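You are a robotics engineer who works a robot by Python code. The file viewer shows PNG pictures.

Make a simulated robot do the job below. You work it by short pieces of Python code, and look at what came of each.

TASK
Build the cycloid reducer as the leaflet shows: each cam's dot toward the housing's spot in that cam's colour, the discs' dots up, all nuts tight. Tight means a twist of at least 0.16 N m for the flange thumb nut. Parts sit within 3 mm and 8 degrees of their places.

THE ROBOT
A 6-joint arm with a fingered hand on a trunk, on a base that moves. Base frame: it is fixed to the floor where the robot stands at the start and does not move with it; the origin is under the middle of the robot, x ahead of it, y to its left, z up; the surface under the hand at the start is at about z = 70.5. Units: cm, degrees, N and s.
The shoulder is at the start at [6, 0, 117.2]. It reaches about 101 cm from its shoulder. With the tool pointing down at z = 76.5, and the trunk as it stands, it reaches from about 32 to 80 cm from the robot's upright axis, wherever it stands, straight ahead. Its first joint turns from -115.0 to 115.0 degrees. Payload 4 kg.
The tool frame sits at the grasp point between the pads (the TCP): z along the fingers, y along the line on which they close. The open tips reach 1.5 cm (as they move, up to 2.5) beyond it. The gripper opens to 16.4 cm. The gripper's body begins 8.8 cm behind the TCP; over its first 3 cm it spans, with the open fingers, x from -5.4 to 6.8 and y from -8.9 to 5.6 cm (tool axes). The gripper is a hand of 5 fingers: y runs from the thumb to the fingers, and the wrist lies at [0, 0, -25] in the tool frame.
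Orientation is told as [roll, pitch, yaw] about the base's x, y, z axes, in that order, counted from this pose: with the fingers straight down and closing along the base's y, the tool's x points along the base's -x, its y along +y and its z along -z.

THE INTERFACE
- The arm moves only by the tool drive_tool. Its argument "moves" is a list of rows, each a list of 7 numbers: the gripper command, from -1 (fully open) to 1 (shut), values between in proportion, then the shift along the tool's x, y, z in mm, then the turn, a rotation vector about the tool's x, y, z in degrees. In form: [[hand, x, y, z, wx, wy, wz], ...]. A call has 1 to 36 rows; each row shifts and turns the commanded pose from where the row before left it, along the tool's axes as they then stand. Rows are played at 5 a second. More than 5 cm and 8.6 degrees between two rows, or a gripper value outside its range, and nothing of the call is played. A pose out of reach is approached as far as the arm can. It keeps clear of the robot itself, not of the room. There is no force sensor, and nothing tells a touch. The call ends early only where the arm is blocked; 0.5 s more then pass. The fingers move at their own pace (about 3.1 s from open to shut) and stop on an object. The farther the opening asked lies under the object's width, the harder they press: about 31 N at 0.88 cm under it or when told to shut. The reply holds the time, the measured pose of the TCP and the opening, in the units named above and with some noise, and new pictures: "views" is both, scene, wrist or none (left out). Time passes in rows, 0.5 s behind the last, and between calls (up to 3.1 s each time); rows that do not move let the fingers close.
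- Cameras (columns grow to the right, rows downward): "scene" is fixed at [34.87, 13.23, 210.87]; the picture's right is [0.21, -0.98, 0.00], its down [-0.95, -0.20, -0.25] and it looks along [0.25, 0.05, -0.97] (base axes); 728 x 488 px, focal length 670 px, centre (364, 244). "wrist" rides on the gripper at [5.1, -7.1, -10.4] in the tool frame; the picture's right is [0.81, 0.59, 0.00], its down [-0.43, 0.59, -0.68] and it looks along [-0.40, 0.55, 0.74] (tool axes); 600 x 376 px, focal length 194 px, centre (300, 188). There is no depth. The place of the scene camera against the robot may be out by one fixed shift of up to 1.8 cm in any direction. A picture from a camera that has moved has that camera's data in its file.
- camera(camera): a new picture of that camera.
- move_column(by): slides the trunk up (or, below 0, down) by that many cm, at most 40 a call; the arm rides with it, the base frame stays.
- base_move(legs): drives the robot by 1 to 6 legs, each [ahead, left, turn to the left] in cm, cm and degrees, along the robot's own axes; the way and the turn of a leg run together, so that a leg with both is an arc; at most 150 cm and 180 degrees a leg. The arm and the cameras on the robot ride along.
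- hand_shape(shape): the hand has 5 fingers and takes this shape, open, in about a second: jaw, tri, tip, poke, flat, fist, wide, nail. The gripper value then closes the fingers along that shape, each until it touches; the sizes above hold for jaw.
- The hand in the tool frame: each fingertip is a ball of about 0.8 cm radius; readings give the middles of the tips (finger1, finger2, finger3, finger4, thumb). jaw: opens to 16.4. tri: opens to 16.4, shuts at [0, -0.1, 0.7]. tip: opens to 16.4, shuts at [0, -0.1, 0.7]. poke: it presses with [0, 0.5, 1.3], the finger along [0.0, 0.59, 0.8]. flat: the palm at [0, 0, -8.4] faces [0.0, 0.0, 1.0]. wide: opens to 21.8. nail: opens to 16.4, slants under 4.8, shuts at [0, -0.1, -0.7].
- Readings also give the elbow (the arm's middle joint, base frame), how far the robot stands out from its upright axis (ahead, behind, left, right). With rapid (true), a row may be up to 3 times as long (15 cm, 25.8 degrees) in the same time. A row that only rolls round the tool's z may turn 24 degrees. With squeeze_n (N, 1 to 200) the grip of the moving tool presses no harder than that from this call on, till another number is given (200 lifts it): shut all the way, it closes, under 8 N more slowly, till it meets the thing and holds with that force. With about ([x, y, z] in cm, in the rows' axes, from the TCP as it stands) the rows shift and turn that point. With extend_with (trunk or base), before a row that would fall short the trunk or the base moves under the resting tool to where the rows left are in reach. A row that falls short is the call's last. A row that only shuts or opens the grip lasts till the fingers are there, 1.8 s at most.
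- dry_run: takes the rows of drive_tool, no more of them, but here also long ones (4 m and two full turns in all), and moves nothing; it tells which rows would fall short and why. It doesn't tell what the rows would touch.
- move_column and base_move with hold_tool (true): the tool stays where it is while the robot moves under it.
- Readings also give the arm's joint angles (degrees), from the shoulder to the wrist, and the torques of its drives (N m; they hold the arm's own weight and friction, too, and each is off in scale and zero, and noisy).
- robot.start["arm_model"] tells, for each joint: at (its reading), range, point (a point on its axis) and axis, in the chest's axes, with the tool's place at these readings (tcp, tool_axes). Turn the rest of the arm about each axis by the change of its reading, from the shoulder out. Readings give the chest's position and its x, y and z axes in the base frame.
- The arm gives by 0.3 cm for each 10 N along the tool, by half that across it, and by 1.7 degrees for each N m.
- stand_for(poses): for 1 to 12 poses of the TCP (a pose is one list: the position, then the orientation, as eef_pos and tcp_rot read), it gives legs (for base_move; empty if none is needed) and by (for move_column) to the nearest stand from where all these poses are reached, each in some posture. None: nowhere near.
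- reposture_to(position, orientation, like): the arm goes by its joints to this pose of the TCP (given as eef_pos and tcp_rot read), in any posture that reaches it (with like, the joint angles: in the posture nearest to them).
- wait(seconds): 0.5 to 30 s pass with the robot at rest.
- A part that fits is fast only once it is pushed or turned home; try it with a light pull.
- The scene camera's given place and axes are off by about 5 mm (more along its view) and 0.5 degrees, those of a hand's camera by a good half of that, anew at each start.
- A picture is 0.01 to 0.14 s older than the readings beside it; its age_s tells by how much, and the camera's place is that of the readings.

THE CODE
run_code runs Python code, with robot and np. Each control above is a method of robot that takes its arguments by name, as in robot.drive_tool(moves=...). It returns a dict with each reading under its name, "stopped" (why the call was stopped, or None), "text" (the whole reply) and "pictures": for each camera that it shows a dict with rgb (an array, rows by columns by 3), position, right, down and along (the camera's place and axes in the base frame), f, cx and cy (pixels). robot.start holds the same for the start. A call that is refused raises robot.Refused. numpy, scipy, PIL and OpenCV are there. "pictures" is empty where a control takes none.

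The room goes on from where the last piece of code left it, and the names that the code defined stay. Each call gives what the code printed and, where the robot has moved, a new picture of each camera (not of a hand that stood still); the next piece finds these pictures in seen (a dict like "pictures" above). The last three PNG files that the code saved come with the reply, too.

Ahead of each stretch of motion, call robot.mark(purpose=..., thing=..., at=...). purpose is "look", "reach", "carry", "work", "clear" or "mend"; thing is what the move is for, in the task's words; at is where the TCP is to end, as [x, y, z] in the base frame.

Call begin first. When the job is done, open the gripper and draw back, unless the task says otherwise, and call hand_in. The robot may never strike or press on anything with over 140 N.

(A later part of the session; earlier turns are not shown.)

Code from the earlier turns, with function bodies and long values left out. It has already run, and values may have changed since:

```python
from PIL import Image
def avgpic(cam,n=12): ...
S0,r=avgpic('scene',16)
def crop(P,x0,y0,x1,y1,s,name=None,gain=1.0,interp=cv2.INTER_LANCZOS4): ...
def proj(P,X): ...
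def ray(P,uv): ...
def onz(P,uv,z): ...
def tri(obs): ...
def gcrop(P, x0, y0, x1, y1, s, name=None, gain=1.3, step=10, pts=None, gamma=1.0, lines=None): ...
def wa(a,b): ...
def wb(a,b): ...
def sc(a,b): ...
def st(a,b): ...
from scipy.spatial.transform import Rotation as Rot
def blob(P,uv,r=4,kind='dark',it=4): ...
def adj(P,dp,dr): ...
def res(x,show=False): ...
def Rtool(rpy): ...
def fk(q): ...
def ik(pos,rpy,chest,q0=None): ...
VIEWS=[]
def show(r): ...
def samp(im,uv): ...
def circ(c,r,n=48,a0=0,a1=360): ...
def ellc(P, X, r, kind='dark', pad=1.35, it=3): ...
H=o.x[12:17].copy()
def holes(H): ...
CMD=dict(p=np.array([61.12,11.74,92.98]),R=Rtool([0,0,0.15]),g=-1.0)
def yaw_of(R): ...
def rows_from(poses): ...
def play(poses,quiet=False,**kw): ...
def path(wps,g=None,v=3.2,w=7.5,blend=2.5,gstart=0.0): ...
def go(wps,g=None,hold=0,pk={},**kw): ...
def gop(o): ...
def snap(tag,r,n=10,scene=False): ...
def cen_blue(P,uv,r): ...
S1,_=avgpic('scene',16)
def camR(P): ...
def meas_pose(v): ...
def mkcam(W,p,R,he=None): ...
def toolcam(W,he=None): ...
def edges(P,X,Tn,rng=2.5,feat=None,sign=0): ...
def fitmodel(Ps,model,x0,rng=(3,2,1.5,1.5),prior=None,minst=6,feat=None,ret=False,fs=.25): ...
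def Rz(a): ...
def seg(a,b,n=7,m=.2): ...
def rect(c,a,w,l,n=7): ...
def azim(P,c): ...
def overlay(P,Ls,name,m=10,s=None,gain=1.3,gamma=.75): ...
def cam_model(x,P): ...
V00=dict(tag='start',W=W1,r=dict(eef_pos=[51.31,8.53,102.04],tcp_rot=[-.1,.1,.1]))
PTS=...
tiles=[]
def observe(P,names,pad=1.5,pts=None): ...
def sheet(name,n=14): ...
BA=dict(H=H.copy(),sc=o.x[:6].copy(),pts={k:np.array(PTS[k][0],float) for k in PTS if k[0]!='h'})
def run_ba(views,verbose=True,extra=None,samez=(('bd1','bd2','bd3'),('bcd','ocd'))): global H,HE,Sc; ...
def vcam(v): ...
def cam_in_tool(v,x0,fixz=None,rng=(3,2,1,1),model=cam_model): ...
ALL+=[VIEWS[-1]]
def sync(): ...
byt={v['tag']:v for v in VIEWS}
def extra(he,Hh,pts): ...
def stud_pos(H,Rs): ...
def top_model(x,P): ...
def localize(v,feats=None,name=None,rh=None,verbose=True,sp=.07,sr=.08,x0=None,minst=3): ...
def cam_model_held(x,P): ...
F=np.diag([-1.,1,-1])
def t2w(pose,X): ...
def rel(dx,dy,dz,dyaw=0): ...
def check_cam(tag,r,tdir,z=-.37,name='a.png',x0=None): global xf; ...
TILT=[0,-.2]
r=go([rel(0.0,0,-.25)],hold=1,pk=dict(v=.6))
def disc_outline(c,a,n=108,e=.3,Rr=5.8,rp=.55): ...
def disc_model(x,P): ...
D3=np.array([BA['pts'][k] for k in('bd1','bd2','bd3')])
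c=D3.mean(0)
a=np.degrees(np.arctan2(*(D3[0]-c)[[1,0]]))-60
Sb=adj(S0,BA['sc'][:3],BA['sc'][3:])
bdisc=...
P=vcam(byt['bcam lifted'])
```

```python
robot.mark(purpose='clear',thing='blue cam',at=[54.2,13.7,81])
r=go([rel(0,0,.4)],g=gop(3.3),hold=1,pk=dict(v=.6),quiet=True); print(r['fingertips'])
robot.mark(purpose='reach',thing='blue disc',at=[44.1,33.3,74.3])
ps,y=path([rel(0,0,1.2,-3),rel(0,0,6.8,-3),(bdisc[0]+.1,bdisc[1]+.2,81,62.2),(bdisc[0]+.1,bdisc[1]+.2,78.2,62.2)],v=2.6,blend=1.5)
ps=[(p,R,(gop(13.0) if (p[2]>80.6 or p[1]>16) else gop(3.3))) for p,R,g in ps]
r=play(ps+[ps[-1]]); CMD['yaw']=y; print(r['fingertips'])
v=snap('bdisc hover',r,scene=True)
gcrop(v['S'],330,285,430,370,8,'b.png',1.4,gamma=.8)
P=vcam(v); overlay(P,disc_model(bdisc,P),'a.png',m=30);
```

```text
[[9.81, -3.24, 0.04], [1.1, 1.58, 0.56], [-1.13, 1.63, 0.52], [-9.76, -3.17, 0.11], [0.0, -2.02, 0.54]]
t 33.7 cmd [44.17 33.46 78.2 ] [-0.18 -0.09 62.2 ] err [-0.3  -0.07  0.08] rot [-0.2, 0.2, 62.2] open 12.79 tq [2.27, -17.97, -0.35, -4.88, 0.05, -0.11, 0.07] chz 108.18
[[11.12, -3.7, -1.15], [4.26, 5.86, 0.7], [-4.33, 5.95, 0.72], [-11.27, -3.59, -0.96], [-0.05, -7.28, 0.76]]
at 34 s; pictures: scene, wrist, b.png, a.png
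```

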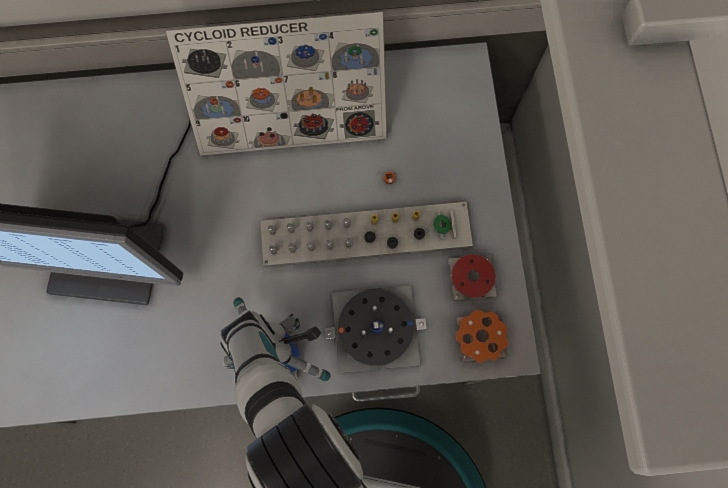

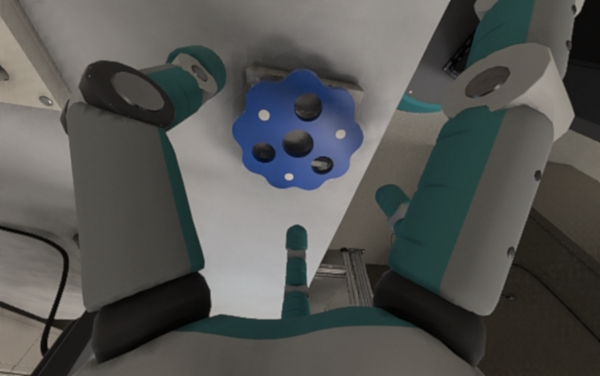

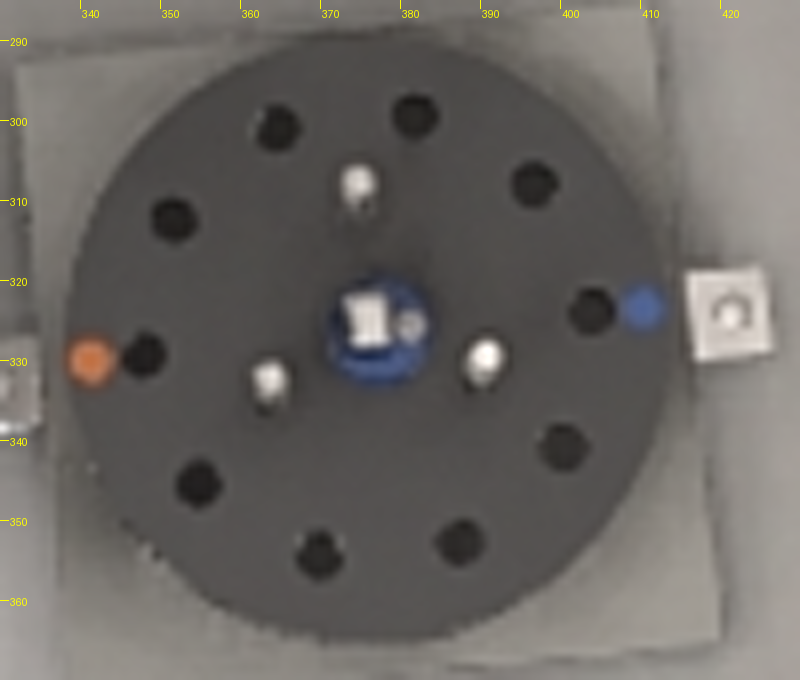

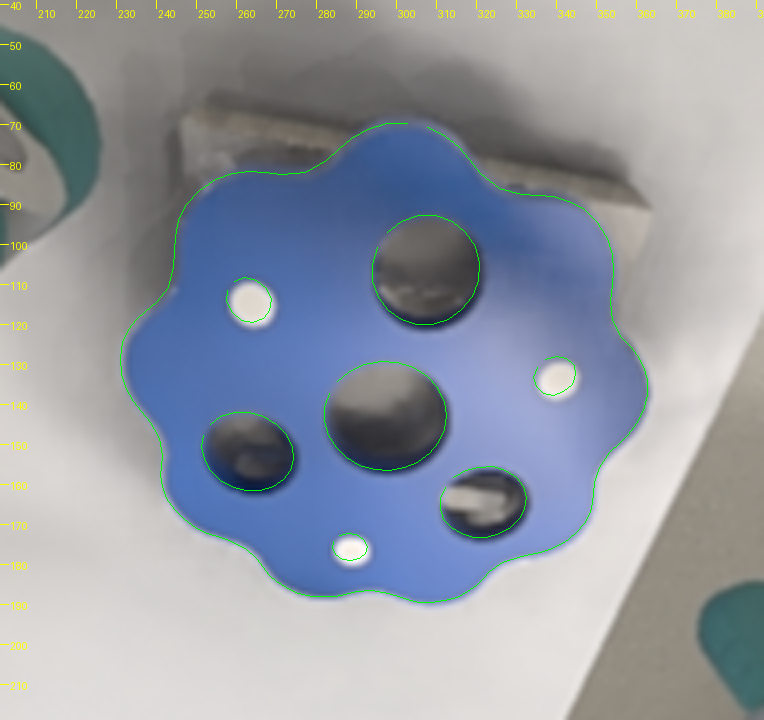

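```python
v['obs']=observe(vcam(v),'bd1 bd2 bd3'.split()); tiles.clear(); ALL.append(v)
P=vcam(byt['bcam lifted']); c=bdisc[:3]
o1=lambda t: disc_outline(c-[0,0,t],bdisc[3]+bdisc[4],e=bdisc[6],rp=bdisc[5])
gcrop(P,330,80,420,170,10,'a.png',1.6,gamma=.6,lines=[proj(P,o1(0)),proj(P,o1(1.0))])
P=vcam(byt['bcam seated']); gcrop(P,300,240,370,305,12,'b.png',1.4,gamma=.7,lines=[proj(P,o1(0))[::1],proj(P,o1(1.0))])
P=vcam(byt['bcam seated']); gcrop(P,300,240,370,305,12,'c.png',1.4,gamma=.7);
```

```text
Traceback (most recent call last):
  File "code32", line 6, in <module>
    P=vcam(byt['bcam seated']); gcrop(P,300,240,370,305,12,'b.png',1.4,gamma=.7,lines=[proj(P,o1(0))[::1],proj(P,o1(1.0))])
           ~~~^^^^^^^^^^^^^^^
KeyError: 'bcam seated'
at 34 s; pictures: a.png
```

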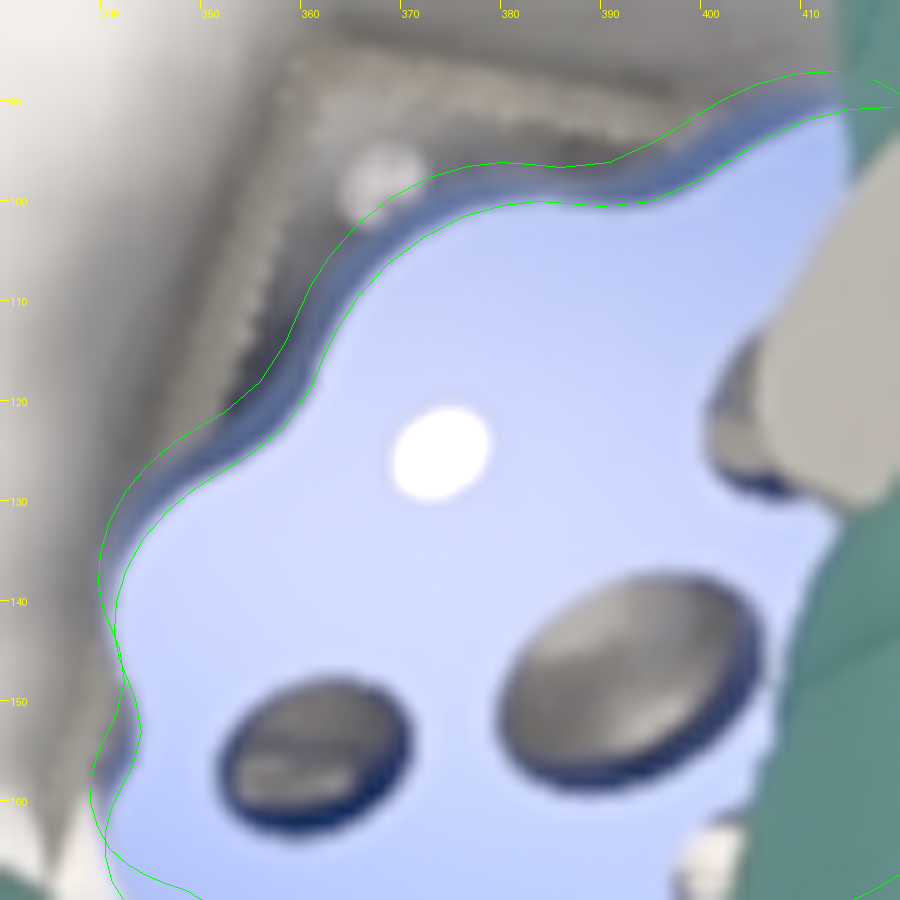

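```python
class BT:
    def __getitem__(s,k): return [v for v in VIEWS if v['tag']==k][-1]
byt=BT()
P=vcam(byt['bcam seated']); gcrop(P,300,240,370,305,12,'b.png',1.4,gamma=.7,lines=[proj(P,o1(0)),proj(P,o1(.8))])
P=vcam(byt['bcam touch']); gcrop(P,500,0,600,200,5,'c.png',1.4,gamma=.7,lines=[proj(P,circ(c+Rz(bdisc[3]+120*k)@[3.1,0,-t],1.0)) for t in(0,.8) for k in range(3)]);
```

```text
at 34 s; pictures: b.png, c.png
```

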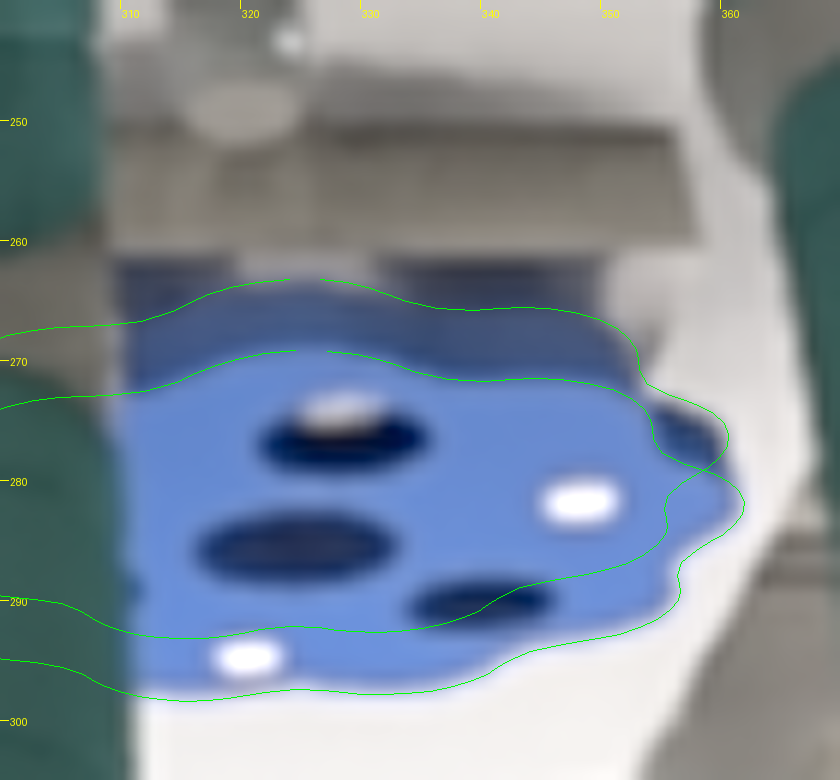

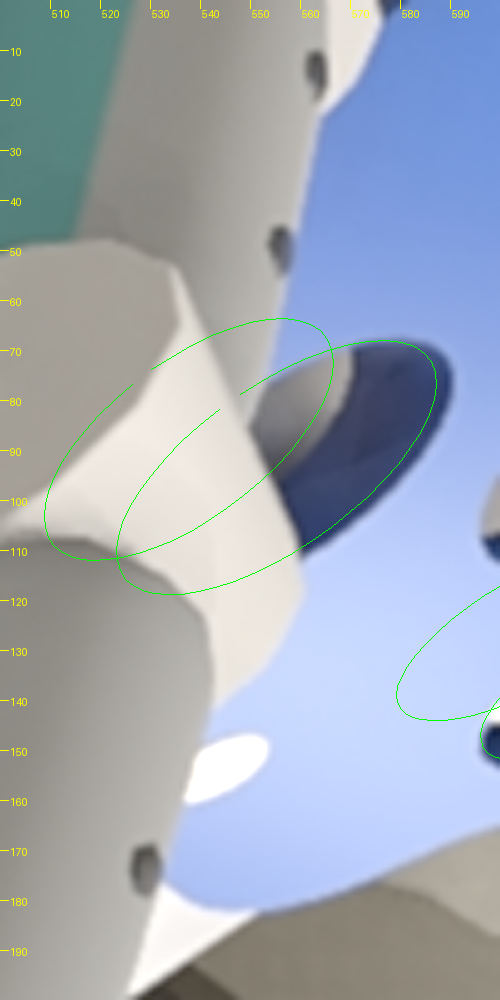

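```python
DG=bdisc[4:].copy()
def disc_in_tool(v,x0,da,rng=(4,3,2,1,1),tilt=False,name=None,fixz=None):
    T=toolcam(v['W'])
    def m(x,P):
        L=disc_model(np.r_[0,0,0,x[3],da,DG[1:]],P)
        R=Rot.from_rotvec(np.radians([x[4],x[5],0])).as_matrix()
        return [l@R.T+x[:3] for l in L]
    x=fitmodel(T,m,np.r_[x0[:4],0,0],rng=rng,minst=10,prior=lambda x:np.r_[x[4:6]*(.1 if tilt else 50),0 if fixz is None else (x[2]-fixz)*50])
    if name: overlay(T,m(x,T),name,m=25)
    return x
v=byt['bdisc hover']; p,R=meas_pose(v)
xd=disc_in_tool(v,np.r_[(R@F).T@(bdisc[:3]-p),bdisc[3]-62.2],10)
want=np.array([0,.27,0])   # disc centre in the hand frame
d=Rz(62.2)@(xd[:3]-want); dz=xd[2]-(-.45)
print(d,dz)
r=go([rel(d[0],d[1],dz/2),rel(d[0],d[1],dz-.05)],hold=0,pk=dict(v=1.3,blend=1),quiet=True)
r=go([rel(0,0,0)],g=gop(8.5),hold=4,squeeze_n=14); print(r['fingertips'])
v=snap('bdisc grip',r); xd=disc_in_tool(v,[0,.27,-.45,xd[3]],10,name='a.png',tilt=True)
```

```text
fit [-0.038, 0.021, -4.314, -140.027, 0.0, -0.0] n 210 med 0.23 inl 0.9
[ 0.2  -0.15 -4.31] -3.8641516891177767
t 37.3 cmd [44.37 33.31 74.29] [-0.18 -0.09 62.2 ] err [-0.21 -0.14  0.08] rot [-0.2, 0.2, 62.4] open 9.71 tq [1.24, -19.01, 0.14, -4.58, 0.03, -0.16, 0.07] chz 108.18
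[[9.38, -3.11, 0.2], [3.15, 4.38, 0.61], [-3.44, 4.4, 0.67], [-9.8, -3.2, 0.1], [-0.02, -5.91, 0.55]]
fit [0.042, 0.045, -0.45, -140.011, -0.059, -0.006] n 194 med 0.24 inl 0.87
at 37 s; pictures: scene, wrist, a.png
```

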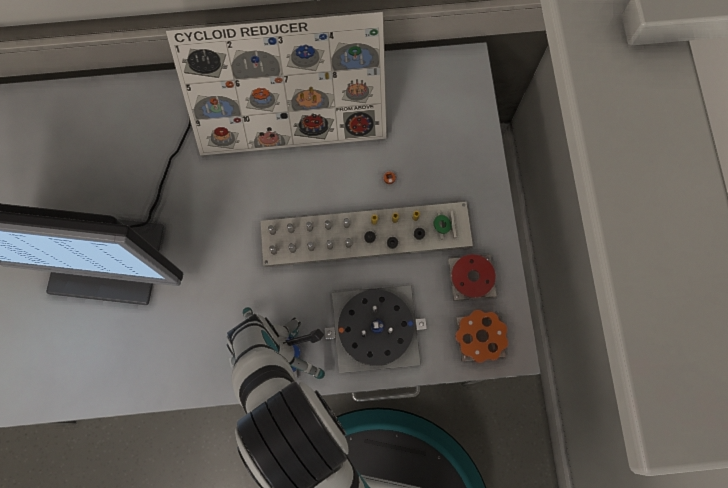

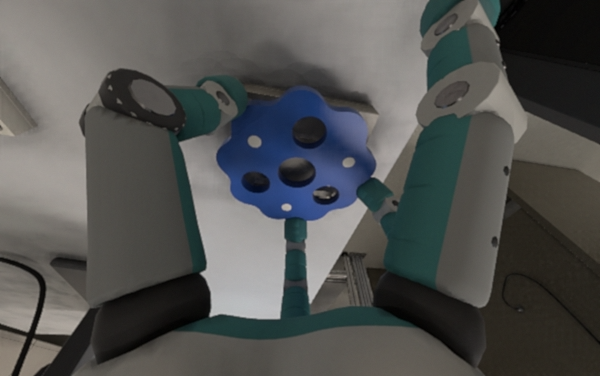

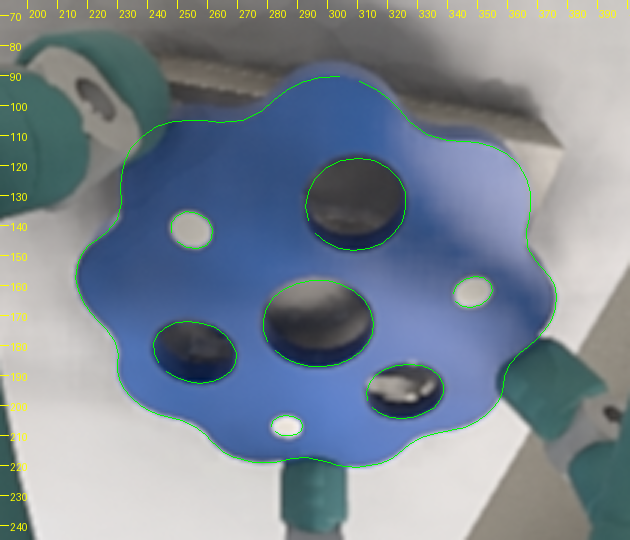

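```python
ub=Rz(H[4]+180)@[1,0,0]; ECC=.29
cb=np.array([H[0],H[1],0])+ECC*ub
robot.mark(purpose='carry',thing='blue disc',at=[cb[0],cb[1],75.1])
OFF=np.array([-.1,-.15,.15])
psi=H[4]-210-xd[3]; t=cb-Rz(psi)@xd[:3]-OFF
r=go([rel(0,0,3),(46,30,81.6,57),(t[0],t[1],81.6,psi),(t[0],t[1],80.7,psi)],hold=1,pk=dict(v=2.6,blend=1.8)); print(r['fingertips'])
v=snap('bdisc over',r)
pose=localize(v,name='b.png')
xd=disc_in_tool(v,xd,10,name='a.png',tilt=True)
def disc_err(pose,xd,cb,adir,zb):
    X=t2w(pose,xd[:3]-[0,0,.8]); print('disc bottom - seat',X-[cb[0],cb[1],zb],'dyaw',(xd[3]+yaw_of(pose[1])[2]-adir+60)%120-60); return X-[cb[0],cb[1],zb]
disc_err(pose,xd,cb,H[4]-90,H[2]);
```

```text
t 40.4 cmd [54.4  13.72 80.7 ] [-0.12 -0.16 37.19] err [-0.22 -0.27  0.15] rot [-0.2, 0.1, 37.0] open 9.73 tq [1.34, -17.22, 0.06, -5.43, -0.09, -0.2, 0.09] chz 108.22
[[8.87, -2.92, 0.48], [3.15, 4.38, 0.61], [-3.44, 4.4, 0.67], [-8.98, -2.9, 0.49], [-0.02, -5.91, 0.55]]
loc bdisc over d [ 0.    0.03 -0.04  0.   -0.   -0.02  0.01] used [ 5  6  7 11] pos [54.3  13.48 80.79] rot [-0.2   0.08 36.97] off [-0.1  -0.24  0.09]
fit [0.084, 0.031, -0.467, -139.808, 0.021, 0.095] n 194 med 0.27 inl 0.8
disc bottom - seat [ 0.04 -0.08  5.83] dyaw -0.013805452157185982
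at 40 s; pictures: scene, wrist, b.png, a.png
```

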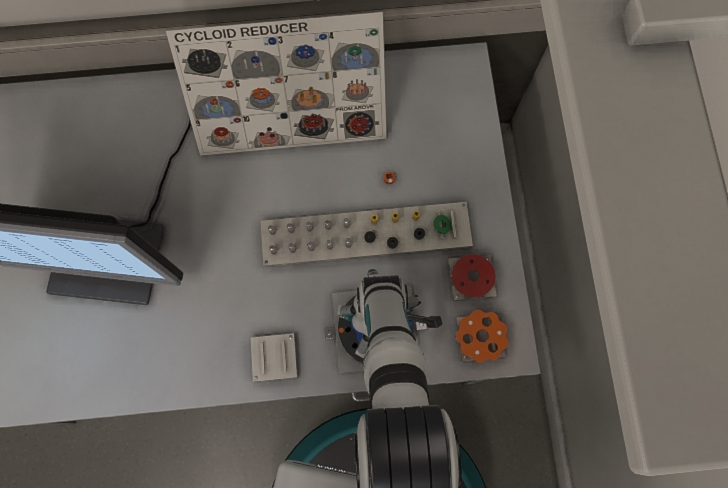

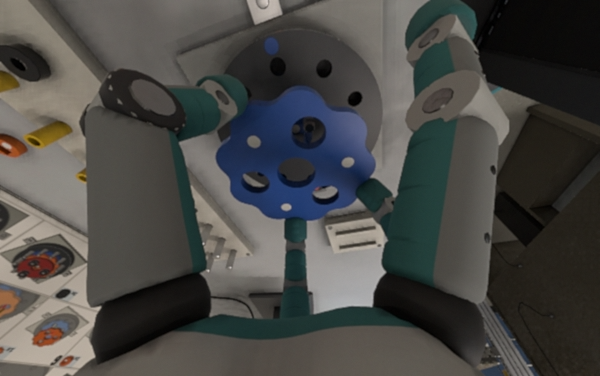

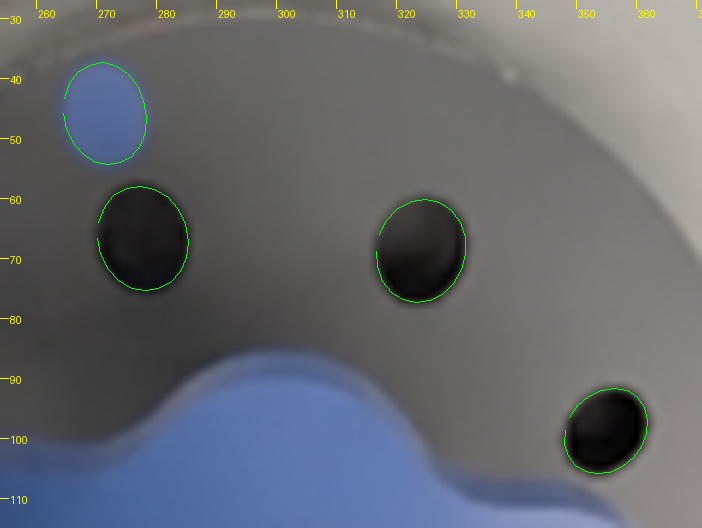

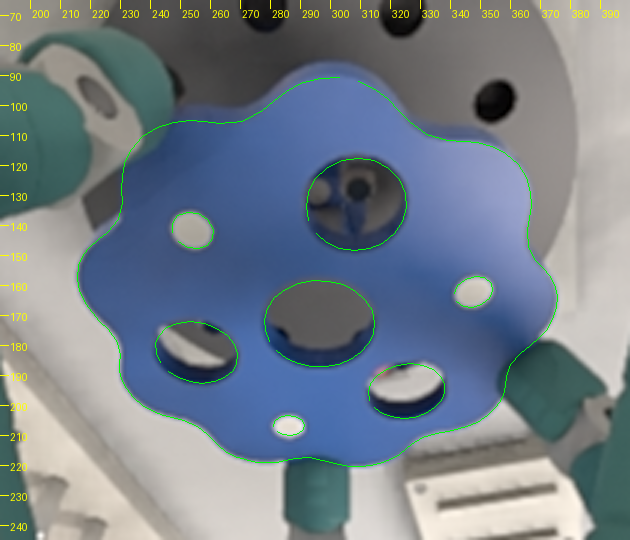

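```python
T=toolcam(v['W'])
x=fitmodel(T,disc_model,np.r_[xd[:4],10,DG[1:]],rng=(2,1.5,1,1),minst=10,prior=lambda x:[(x[7]-3.10)*100,(x[4]-10)*10]); DG=x[4:].copy()
xd=disc_in_tool(v,xd,10,tilt=True); e=disc_err(pose,xd,cb,H[4]-90,H[2])
r=go([rel(-e[0],-e[1],-1),rel(-e[0],-e[1],-(e[2]-1.25))],hold=1,pk=dict(v=1.2,blend=.5)); print(r['fingertips'])
v=snap('bdisc low',r)
pose=localize(v,name='b.png')
xd=disc_in_tool(v,xd,10,name='a.png',tilt=True); e=disc_err(pose,xd,cb,H[4]-90,H[2])
```

```text
fit [0.08, 0.016, -0.462, -139.739, 10.002, 0.68, 0.291, 3.1, 1.036, 1.326, 3.567, 0.411] n 208 med 0.11 inl 0.96
fit [0.08, 0.015, -0.461, -139.726, 0.035, 0.049] n 209 med 0.12 inl 0.96
disc bottom - seat [ 0.05 -0.09  5.83] dyaw 0.06866029123244743
t 41.9 cmd [54.35 13.81 76.12] [-0.12 -0.16 37.19] err [-0.05 -0.3   0.15] rot [-0.2, 0.2, 37.0] open 9.73 tq [1.48, -19.01, 0.36, -4.75, -0.01, -0.21, 0.06] chz 108.22
[[8.87, -2.92, 0.48], [3.15, 4.38, 0.61], [-3.44, 4.4, 0.67], [-8.98, -2.9, 0.49], [-0.02, -5.91, 0.55]]
loc bdisc low d [-0.03  0.1  -0.03  0.01 -0.01  0.04  0.02] used [ 5  6  7 11] pos [54.27 13.6  76.16] rot [-0.26  0.18 37.03] off [-0.08 -0.21  0.04]
fit [0.066, -0.001, -0.407, -139.766, 0.185, -0.223] n 194 med 0.15 inl 0.93
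disc bottom - seat [0.02 0.01 1.26] dyaw 0.08315183519817992
at 42 s; pictures: scene, wrist, b.png, a.png
```

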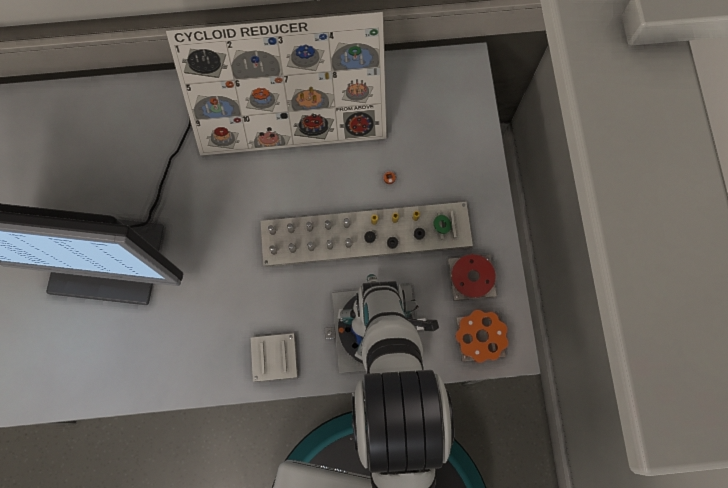

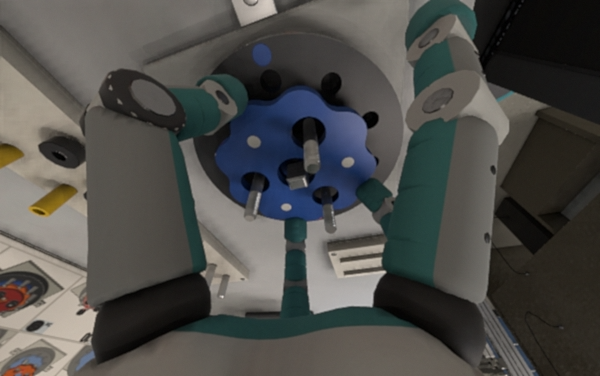

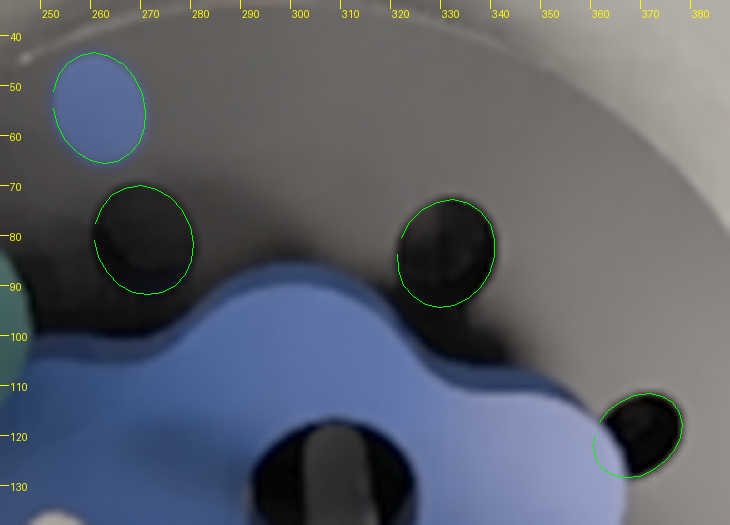

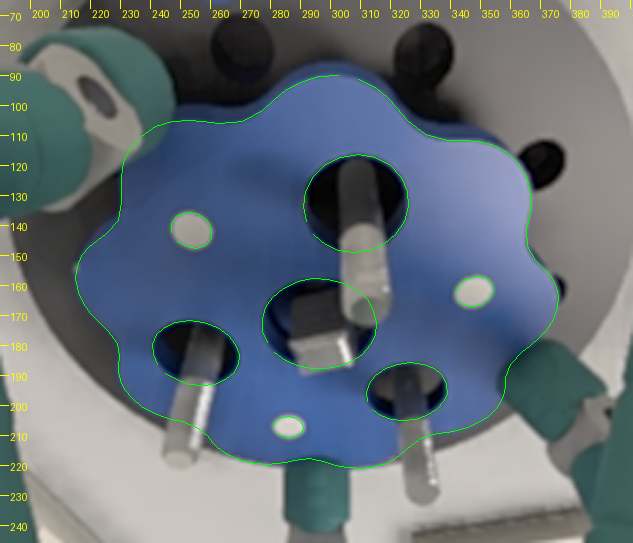

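```python
r=go([rel(-.02,0,-1.15)],hold=1,pk=dict(v=.35)); print(r['fingertips'])
v=snap('bdisc on',r)
pose=localize(v)
xd=disc_in_tool(v,xd,10,name='a.png',tilt=True); e=disc_err(pose,xd,cb,H[4]-90,H[2])
```

```text
t 43.7 cmd [54.33 13.81 74.97] [-0.12 -0.16 37.19] err [-0.22 -0.21  0.19] rot [-0.2, 0.1, 37.0] open 9.73 tq [1.08, -18.96, 0.05, -4.52, 0.02, -0.09, 0.0] chz 108.22
[[8.87, -2.92, 0.48], [3.15, 4.38, 0.61], [-3.33, 4.37, 0.7], [-8.98, -2.9, 0.49], [-0.02, -5.91, 0.55]]
loc bdisc on d [ 0.01  0.02 -0.05 -0.03 -0.02  0.04  0.02] used [ 5  6  7 10 11] pos [54.21 13.59 75.1 ] rot [-0.27  0.08 37.05] off [-0.12 -0.22  0.13]
fit [0.062, -0.007, -0.402, -139.66, 0.213, -0.154] n 185 med 0.16 inl 0.94
disc bottom - seat [-0.04 -0.01  0.2 ] dyaw 0.21260403960536678
at 44 s; pictures: scene, wrist, a.png
```

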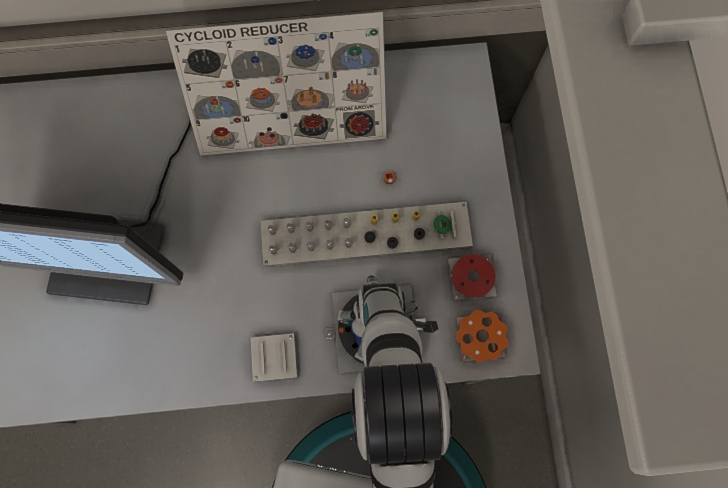

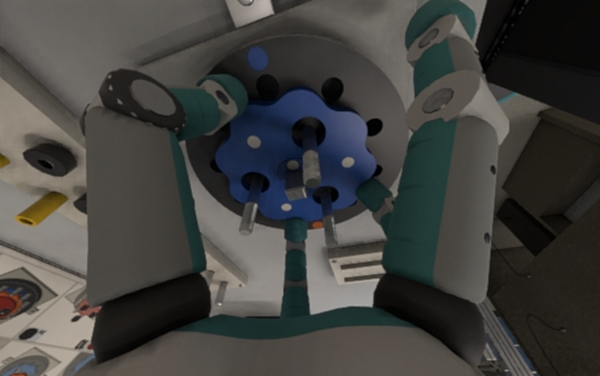

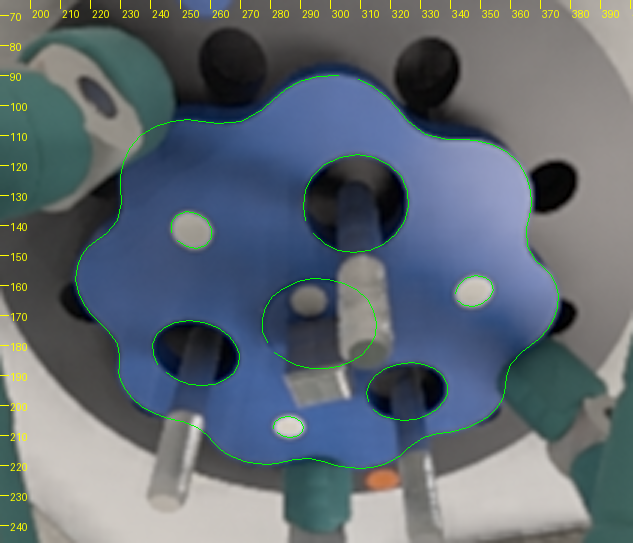

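```python
robot.mark(purpose='clear',thing='blue disc',at=[54.2,13.6,81.5])
r=go([rel(0,0,-.05)],g=gop(11.8),hold=1,quiet=True); print(r['fingertips'])
v=snap('bdisc released',r)
pose=localize(v)
xd=disc_in_tool(v,xd-[0,0,.15,0,0,0],10,tilt=True); e=disc_err(pose,xd,cb,H[4]-90,H[2])
Sb=adj(S1,BA['sc'][:3],BA['sc'][3:])
I1=gcrop(Sb,422,202,468,246,14,None,1.4,gamma=.8); I2=gcrop(vcam(byt['after base']),178,70,224,114,14,None,1.3); 
I=Image.new('RGB',(1300,620)); I.paste(I1,(0,0)); I.paste(I2,(650,0)); I.save('a.png')
```

```text
[[11.17, -3.59, -0.97], [3.99, 5.54, 0.73], [-4.22, 5.83, 0.64], [-11.2, -3.61, -1.02], [0.01, -6.72, 0.63]]
loc bdisc released d [ 0.04  0.04 -0.04  0.02 -0.    0.07  0.02] used [ 3  4  5  6  7 10 11] pos [54.18 13.67 75.04] rot [-0.2   0.13 37.08] off [-0.15 -0.14  0.12]
fit [0.025, -0.111, -0.52, -139.543, 0.186, -0.088] n 201 med 0.17 inl 0.96
disc bottom - seat [-0.04 -0.04  0.03] dyaw 0.3538774121945778
at 45 s; pictures: scene, wrist, a.png
```

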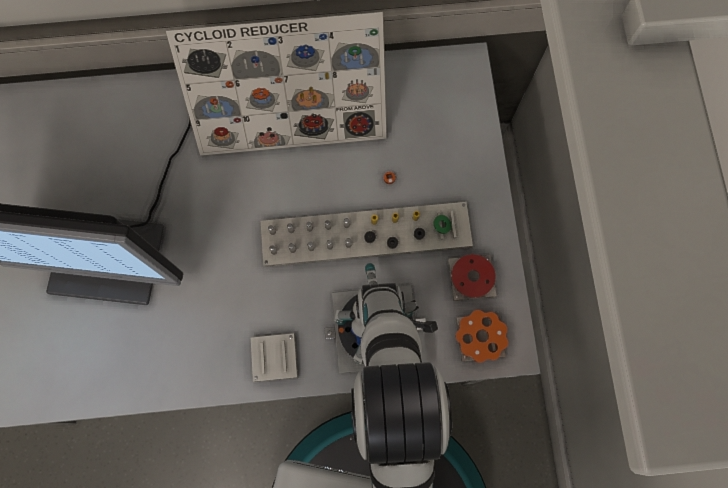

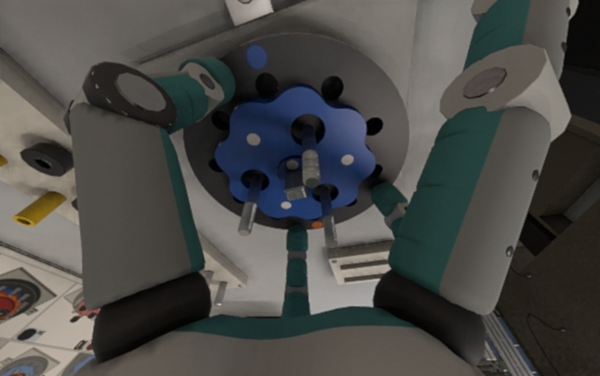

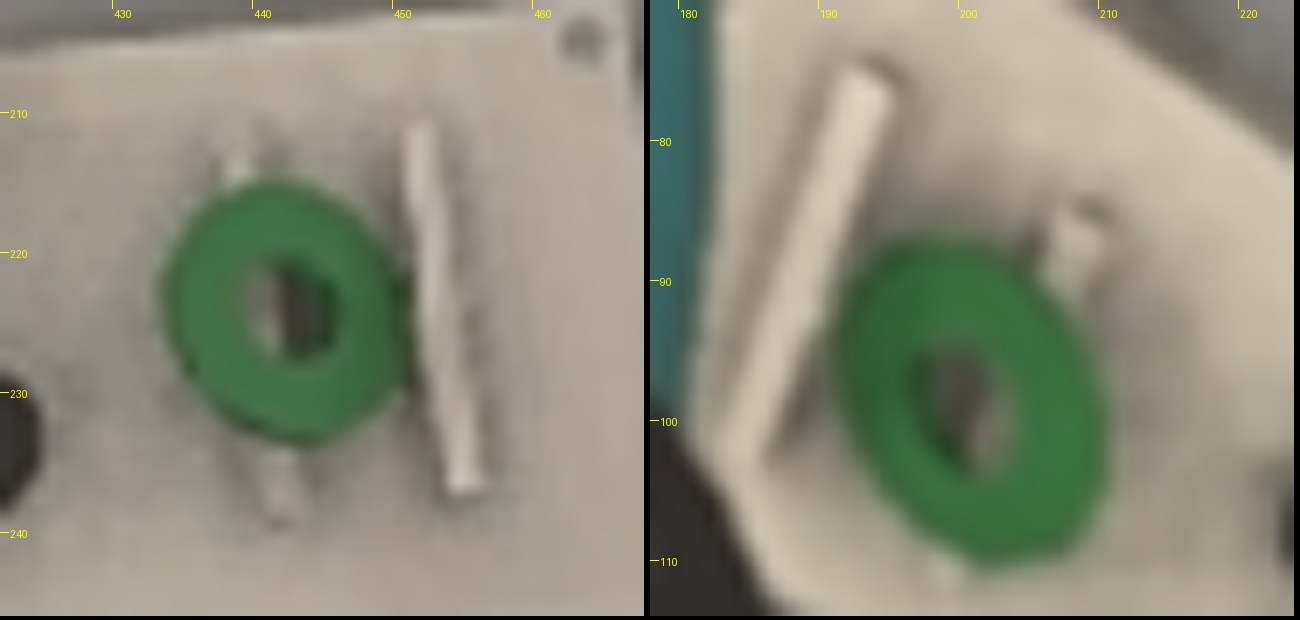

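```python
def ring_pts(x,r,dz,n=32,a0=0,a1=360):
    R=Rot.from_rotvec(np.radians([x[3],x[4],0])).as_matrix(); return circ([0,0,dz],r,n,a0,a1)@R.T+x[:3]
def ring_model(x,P):
    # silhouette: far half from the top face, near half from the bottom face
    R=Rot.from_rotvec(np.radians([x[3],x[4],0])).as_matrix(); d=R.T@(P['position']-x[:3]); az=np.degrees(np.arctan2(d[1],d[0]))
    return [ring_pts(x,x[5],0,18,az+95,az+265),ring_pts(x,x[5],-x[7],18,az-85,az+85),ring_pts(x,x[6],0,10,az-80,az+80),ring_pts(x,x[6],-x[7],8,az+110,az+250)]
green=lambda c: 2*(c[...,1]-.5*(c[...,0]+c[...,2]))
Ps=[Sb,vcam(byt['after base']),vcam(V00)]
c0=tri([(Sb,(442.6,224.2)),(Ps[1],(201,98.8))])[0]; print(c0)
for t0 in (0,20):
    ax=Rz(17)@[1,0,0]*t0
    sp=fitmodel(Ps,ring_model,[*c0,ax[0],ax[1],2.0,.8,.3],rng=(2,1.5,1,1),feat=green,minst=4,prior=lambda x:[(x[7]-.3)*5])
I=Image.new('RGB',(1500,520))
for i,P in enumerate(Ps): I.paste(overlay(P,ring_model(sp,P),None,m=8,s=13),(500*i,0))
I.save('a.png')
P=Ps[1]
for n,s,w in (('rail2 far',(452,210.8),(184,103)),('rail2 near',(455.3,237),(194.2,75.6)),('rail1 near',(442.2,239),(209,85.5)),('tray screw',(463.6,204.7),None)):
    if w: print(n,tri([(Sb,s),(P,w)]))
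print(tri([(Sb,st(81,359)),(vcam(byt['after column']),(180+727/4,803/4)),(vcam(byt['to bcam 1']),(604/2.5,443/2.5))]))
```

```text
[78.86  4.21 73.07]
fit [78.781, 4.197, 73.418, 20.424, 5.704, 1.989, 0.809, 0.245] n 155 med 0.08 inl 0.99
fit [78.782, 4.198, 73.416, 20.411, 5.68, 1.989, 0.807, 0.243] n 155 med 0.08 inl 0.99
rail2 far (array([82.28,  2.74, 72.99]), [array([-0.07, -0.  ]), array([-0.12, -0.09])])
rail2 near (array([76.79,  1.  , 72.41]), [array([-0.02, -0.  ]), array([-0.05, -0.06])])
rail1 near (array([75.53,  3.69, 73.29]), [array([0.27, 0.01]), array([0.26, 0.2 ])])
(array([63.31, 39.5 , 72.35]), [array([ 0.14, -0.07]), array([-0.28,  0.08]), array([0.53, 0.16])])
at 45 s; pictures: a.png
```

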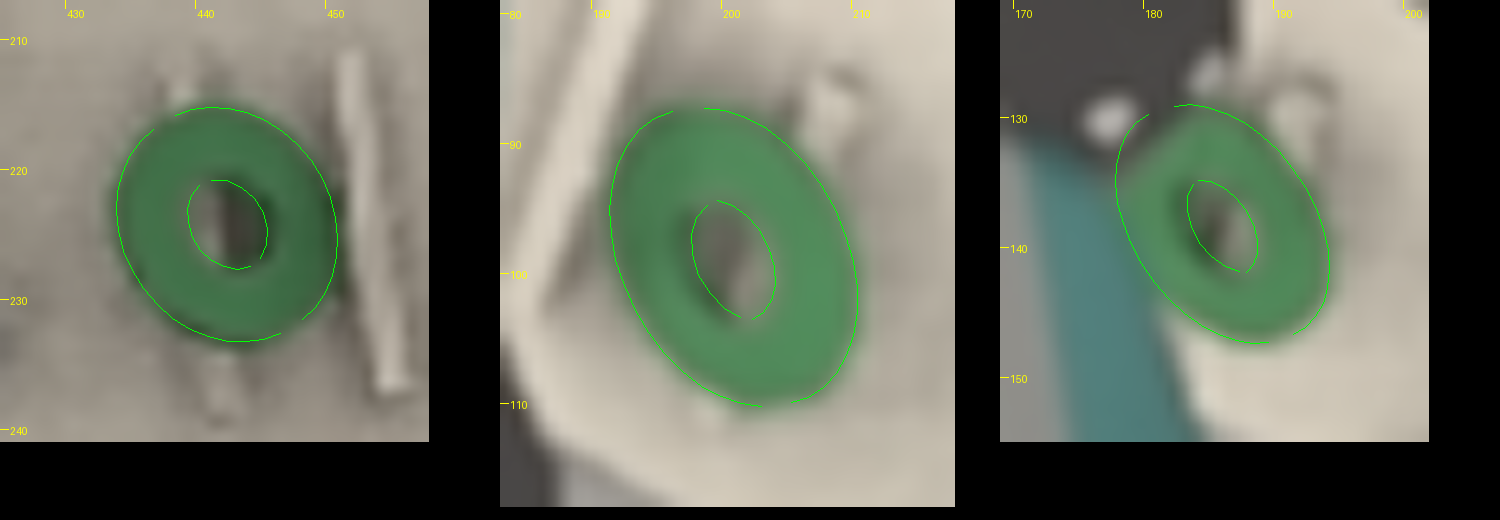

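```python
def Rfull(yaw,tx=0,ty=0): return Rot.from_rotvec(np.radians([tx,ty,0])).as_matrix()@Rtool([0,0,yaw])
CMD['t']=list(TILT)
def path(wps,g=None,v=3.2,w=7.5,blend=2.5):
    """wps: (x,y,z,yaw[,tx,ty]). Rounded polyline with eased timing."""
    pts=[np.r_[CMD['p'],CMD['yaw'],CMD['t']]]
    for x in wps: pts.append(np.r_[x,pts[-1][4:]] if len(x)==4 else np.array(x,float))
    pts=np.array(pts); dense=[pts[0]]
    for i in range(1,len(pts)-1):
        a,b,c=pts[i-1],pts[i],pts[i+1]
        la,lc=np.linalg.norm((b-a)[:3])+1e-9,np.linalg.norm((c-b)[:3])+1e-9
        s,e=b+(a-b)*min(blend/la,.5),b+(c-b)*min(blend/lc,.5)
        for t in np.linspace(0,1,12): dense.append((1-t)**2*s+2*t*(1-t)*b+t*t*e)
    dense.append(pts[-1]); dense=np.array(dense)
    dd=np.diff(dense,axis=0); L=np.r_[0,np.cumsum(np.maximum(np.linalg.norm(dd[:,:3],axis=1)/v,np.linalg.norm(dd[:,3:],axis=1)/w)+1e-9)]
    T=L[-1]; tot=T+2 if T>=2 else 2*np.sqrt(2*T)
    n=max(int(np.ceil(tot)),1); ts=np.linspace(0,tot,n+1)[1:]
    def s(t):
        if T>=2: return .25*t*t if t<2 else (T-.25*(tot-t)**2 if t>tot-2 else 1+(t-2))
        return .25*t*t if t<tot/2 else T-.25*(tot-t)**2
    g=CMD['g'] if g is None else g; out=[]
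    for k,t in enumerate(ts):
        x=np.array([np.interp(s(t),L,dense[:,j]) for j in range(6)])
        out.append((x[:3],Rfull(*x[3:]),g(x[:3],(k+1)/n) if callable(g) else g))
    return out,pts[-1][3:]
def go(wps,g=None,hold=0,pk={},**kw):
    ps,y=path(wps,g,**pk)
    ps+= [ps[-1]]*hold
    r=play(ps,**kw); CMD['yaw']=y[0]; CMD['t']=list(y[1:])
    return r
tl=sp[3:5]*16/np.linalg.norm(sp[3:5]); nrm=Rot.from_rotvec(np.radians([*tl,0])).as_matrix()[:,2]
robot.mark(purpose='reach',thing='green spacer',at=[78.8,4.0,74.0])
hv=sp[:3]+nrm*4.6-OFF; g0=CMD['g']
r=go([rel(0,0,7),(hv[0]-2,hv[1],82,-52,*(tl*.9)),(*hv,-56.4,*tl)],g=lambda p,s: g0 if s<.2 else gop(5.0),hold=1,pk=dict(blend=2)); print(r['fingertips'],r['joint angles'])
v=snap('spacer hover',r,scene=True); ALL.append(v)
P=vcam(v); overlay(P,ring_model(sp,P),'a.png',m=45); gcrop(v['S'],330,285,430,370,8,'b.png',1.4,gamma=.8);
```

```text
t 49.4 cmd [79.22  3.13 77.69] [  5.08  15.19 -55.72] err [-0.21 -0.2   0.06] rot [4.7, 15.3, -55.9] open 4.84 tq [1.46, -28.33, 0.05, -7.24, 0.19, 0.04, 0.09] chz 108.24
[[11.37, -3.69, -1.09], [1.96, 2.64, 0.64], [-1.86, 2.7, 0.69], [-11.31, -3.58, -1.16], [-0.01, -3.29, 0.72]] [6.2, 56.3, 0.0, 72.9, 17.4, 58.2, -49.7]
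at 49 s; pictures: scene, wrist, a.png, b.png
```

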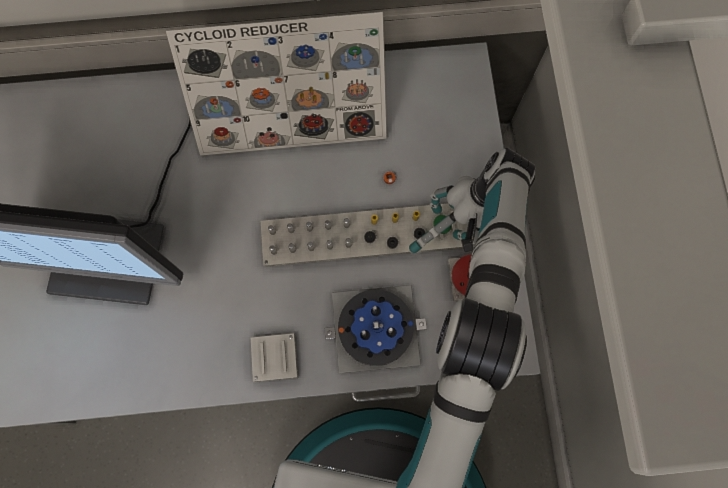

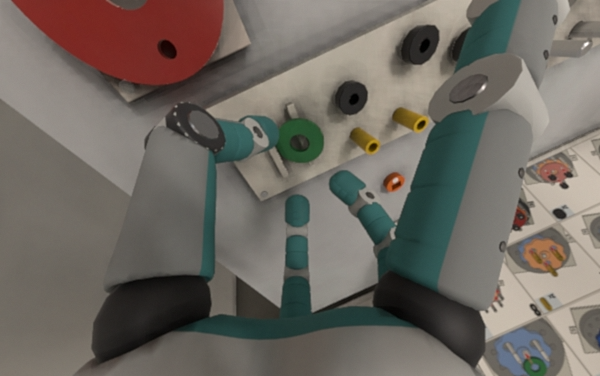

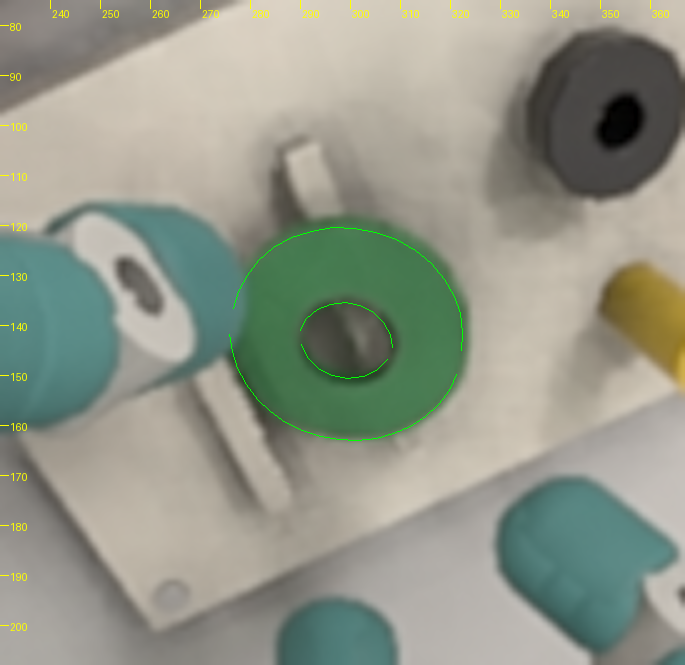

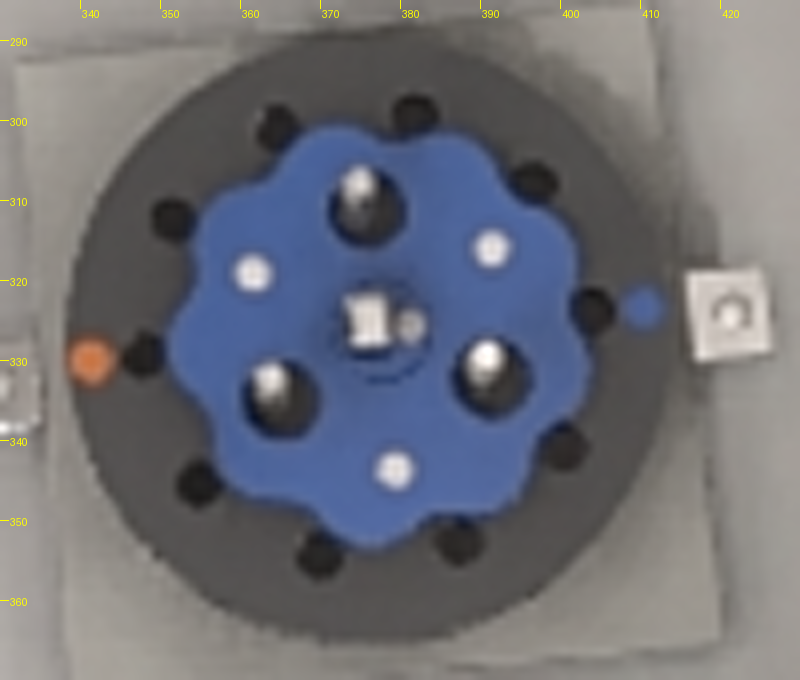

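```python
Sb=adj(S1,BA['sc'][:3],BA['sc'][3:]); P=vcam(v)
init={'sl3':(st(834,117),(371.5,147)),'sl2':(st(729,127),(420,124.5)),'nt3':(st(847,216),(354,99)),'nt2':(st(713,261),(427,43)),'ts2':((463.6,204.7),(264.3,194))}
for k,(s,w) in init.items():
    X,e=tri([(Sb,s),(P,w)]); print(k,X,e); PTS[k]=(X,.42,'dark'); BA['pts'][k]=X
PTS['sl1']=(np.array([76.9,18.7,75.1]),.42,'dark'); BA['pts']['sl1']=PTS['sl1'][0]
PTS['nt1']=(np.array([73.0,18.9,73.5]),.42,'dark'); BA['pts']['nt1']=PTS['nt1'][0]
def sleeve_model(x,P):
    c=x[:3]; az=azim(P,c); ro,ri,h=x[3:6]
    side=[np.array(c)+Rz(az+s)@[ro,0,0]+np.linspace(-h+.3,-.3,8)[:,None]*[0,0,1] for s in(88,-88)]
    return [circ(c,ro,12,az+100,az+260),circ(c,ri,14),circ(c-[0,0,h],ro,10,az-70,az+70)]+side
Ps=[P,vcam(byt['after column']),vcam(byt['after base']),vcam(V00),Sb]
s3=fitmodel(Ps,sleeve_model,[*PTS['sl3'][0],.7,.42,2.8],rng=(2,1.5,1,1))
s2=fitmodel(Ps,sleeve_model,[*PTS['sl2'][0],.7,.42,2.8],rng=(2,1.5,1,1))
sp=fitmodel([P,Sb,vcam(byt['after base']),vcam(V00)],ring_model,sp,rng=(3,2,1.5,1,1),feat=green,minst=4)
overlay(P,ring_model(sp,P)+sleeve_model(s3,P)+sleeve_model(s2,P),'a.png',m=45,s=6);
for n,s,w in (('rail2 far',(452,210.8),(285.5,175.8)),('rail1 near',(442.2,238.3),(290.5,104.5)),('rail1 far',(438.7,212.5),(311.5,164))):
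    X,e=tri([(Sb,s),(P,w)]); print(n,X,e,Rz(-15.6)@(X-sp[:3]))
```

```text
sl3 [79.39 10.15 75.12] [array([-0.15,  0.32]), array([-0.25,  0.9 ])]
sl2 [78.01 14.43 75.21] [array([-0.1 ,  0.37]), array([-0.22,  1.01])]
nt3 [75.64  8.75 73.71] [array([0.  , 0.18]), array([0.02, 0.53])]
nt2 [72.43 13.96 73.95] [array([0.04, 0.39]), array([0.06, 1.31])]
ts2 [84.52  0.43 71.94] [array([-0.15,  0.02]), array([-0.34,  0.16])]
fit [79.235, 10.14, 75.374, 0.648, 0.387, 3.002] n 200 med 0.17 inl 0.92
fit [77.933, 14.435, 75.344, 0.647, 0.384, 3.002] n 209 med 0.18 inl 0.89
fit [78.697, 4.206, 73.533, 21.042, 6.401, 2.014, 0.836, 0.224] n 199 med 0.14 inl 0.94
rail2 far [82.36  2.77 72.58] [array([-0.38,  0.19]), array([-0.69,  0.7 ])] [ 3.14 -2.37 -0.95]
rail1 near [75.62  3.75 73.24] [array([0.  , 0.33]), array([0.21, 0.96])] [-3.08  0.39 -0.3 ]
rail1 far [81.37  5.47 72.79] [array([-0.01,  0.05]), array([-0.06,  0.12])] [ 2.92  0.5  -0.74]
at 49 s; pictures: a.png
```

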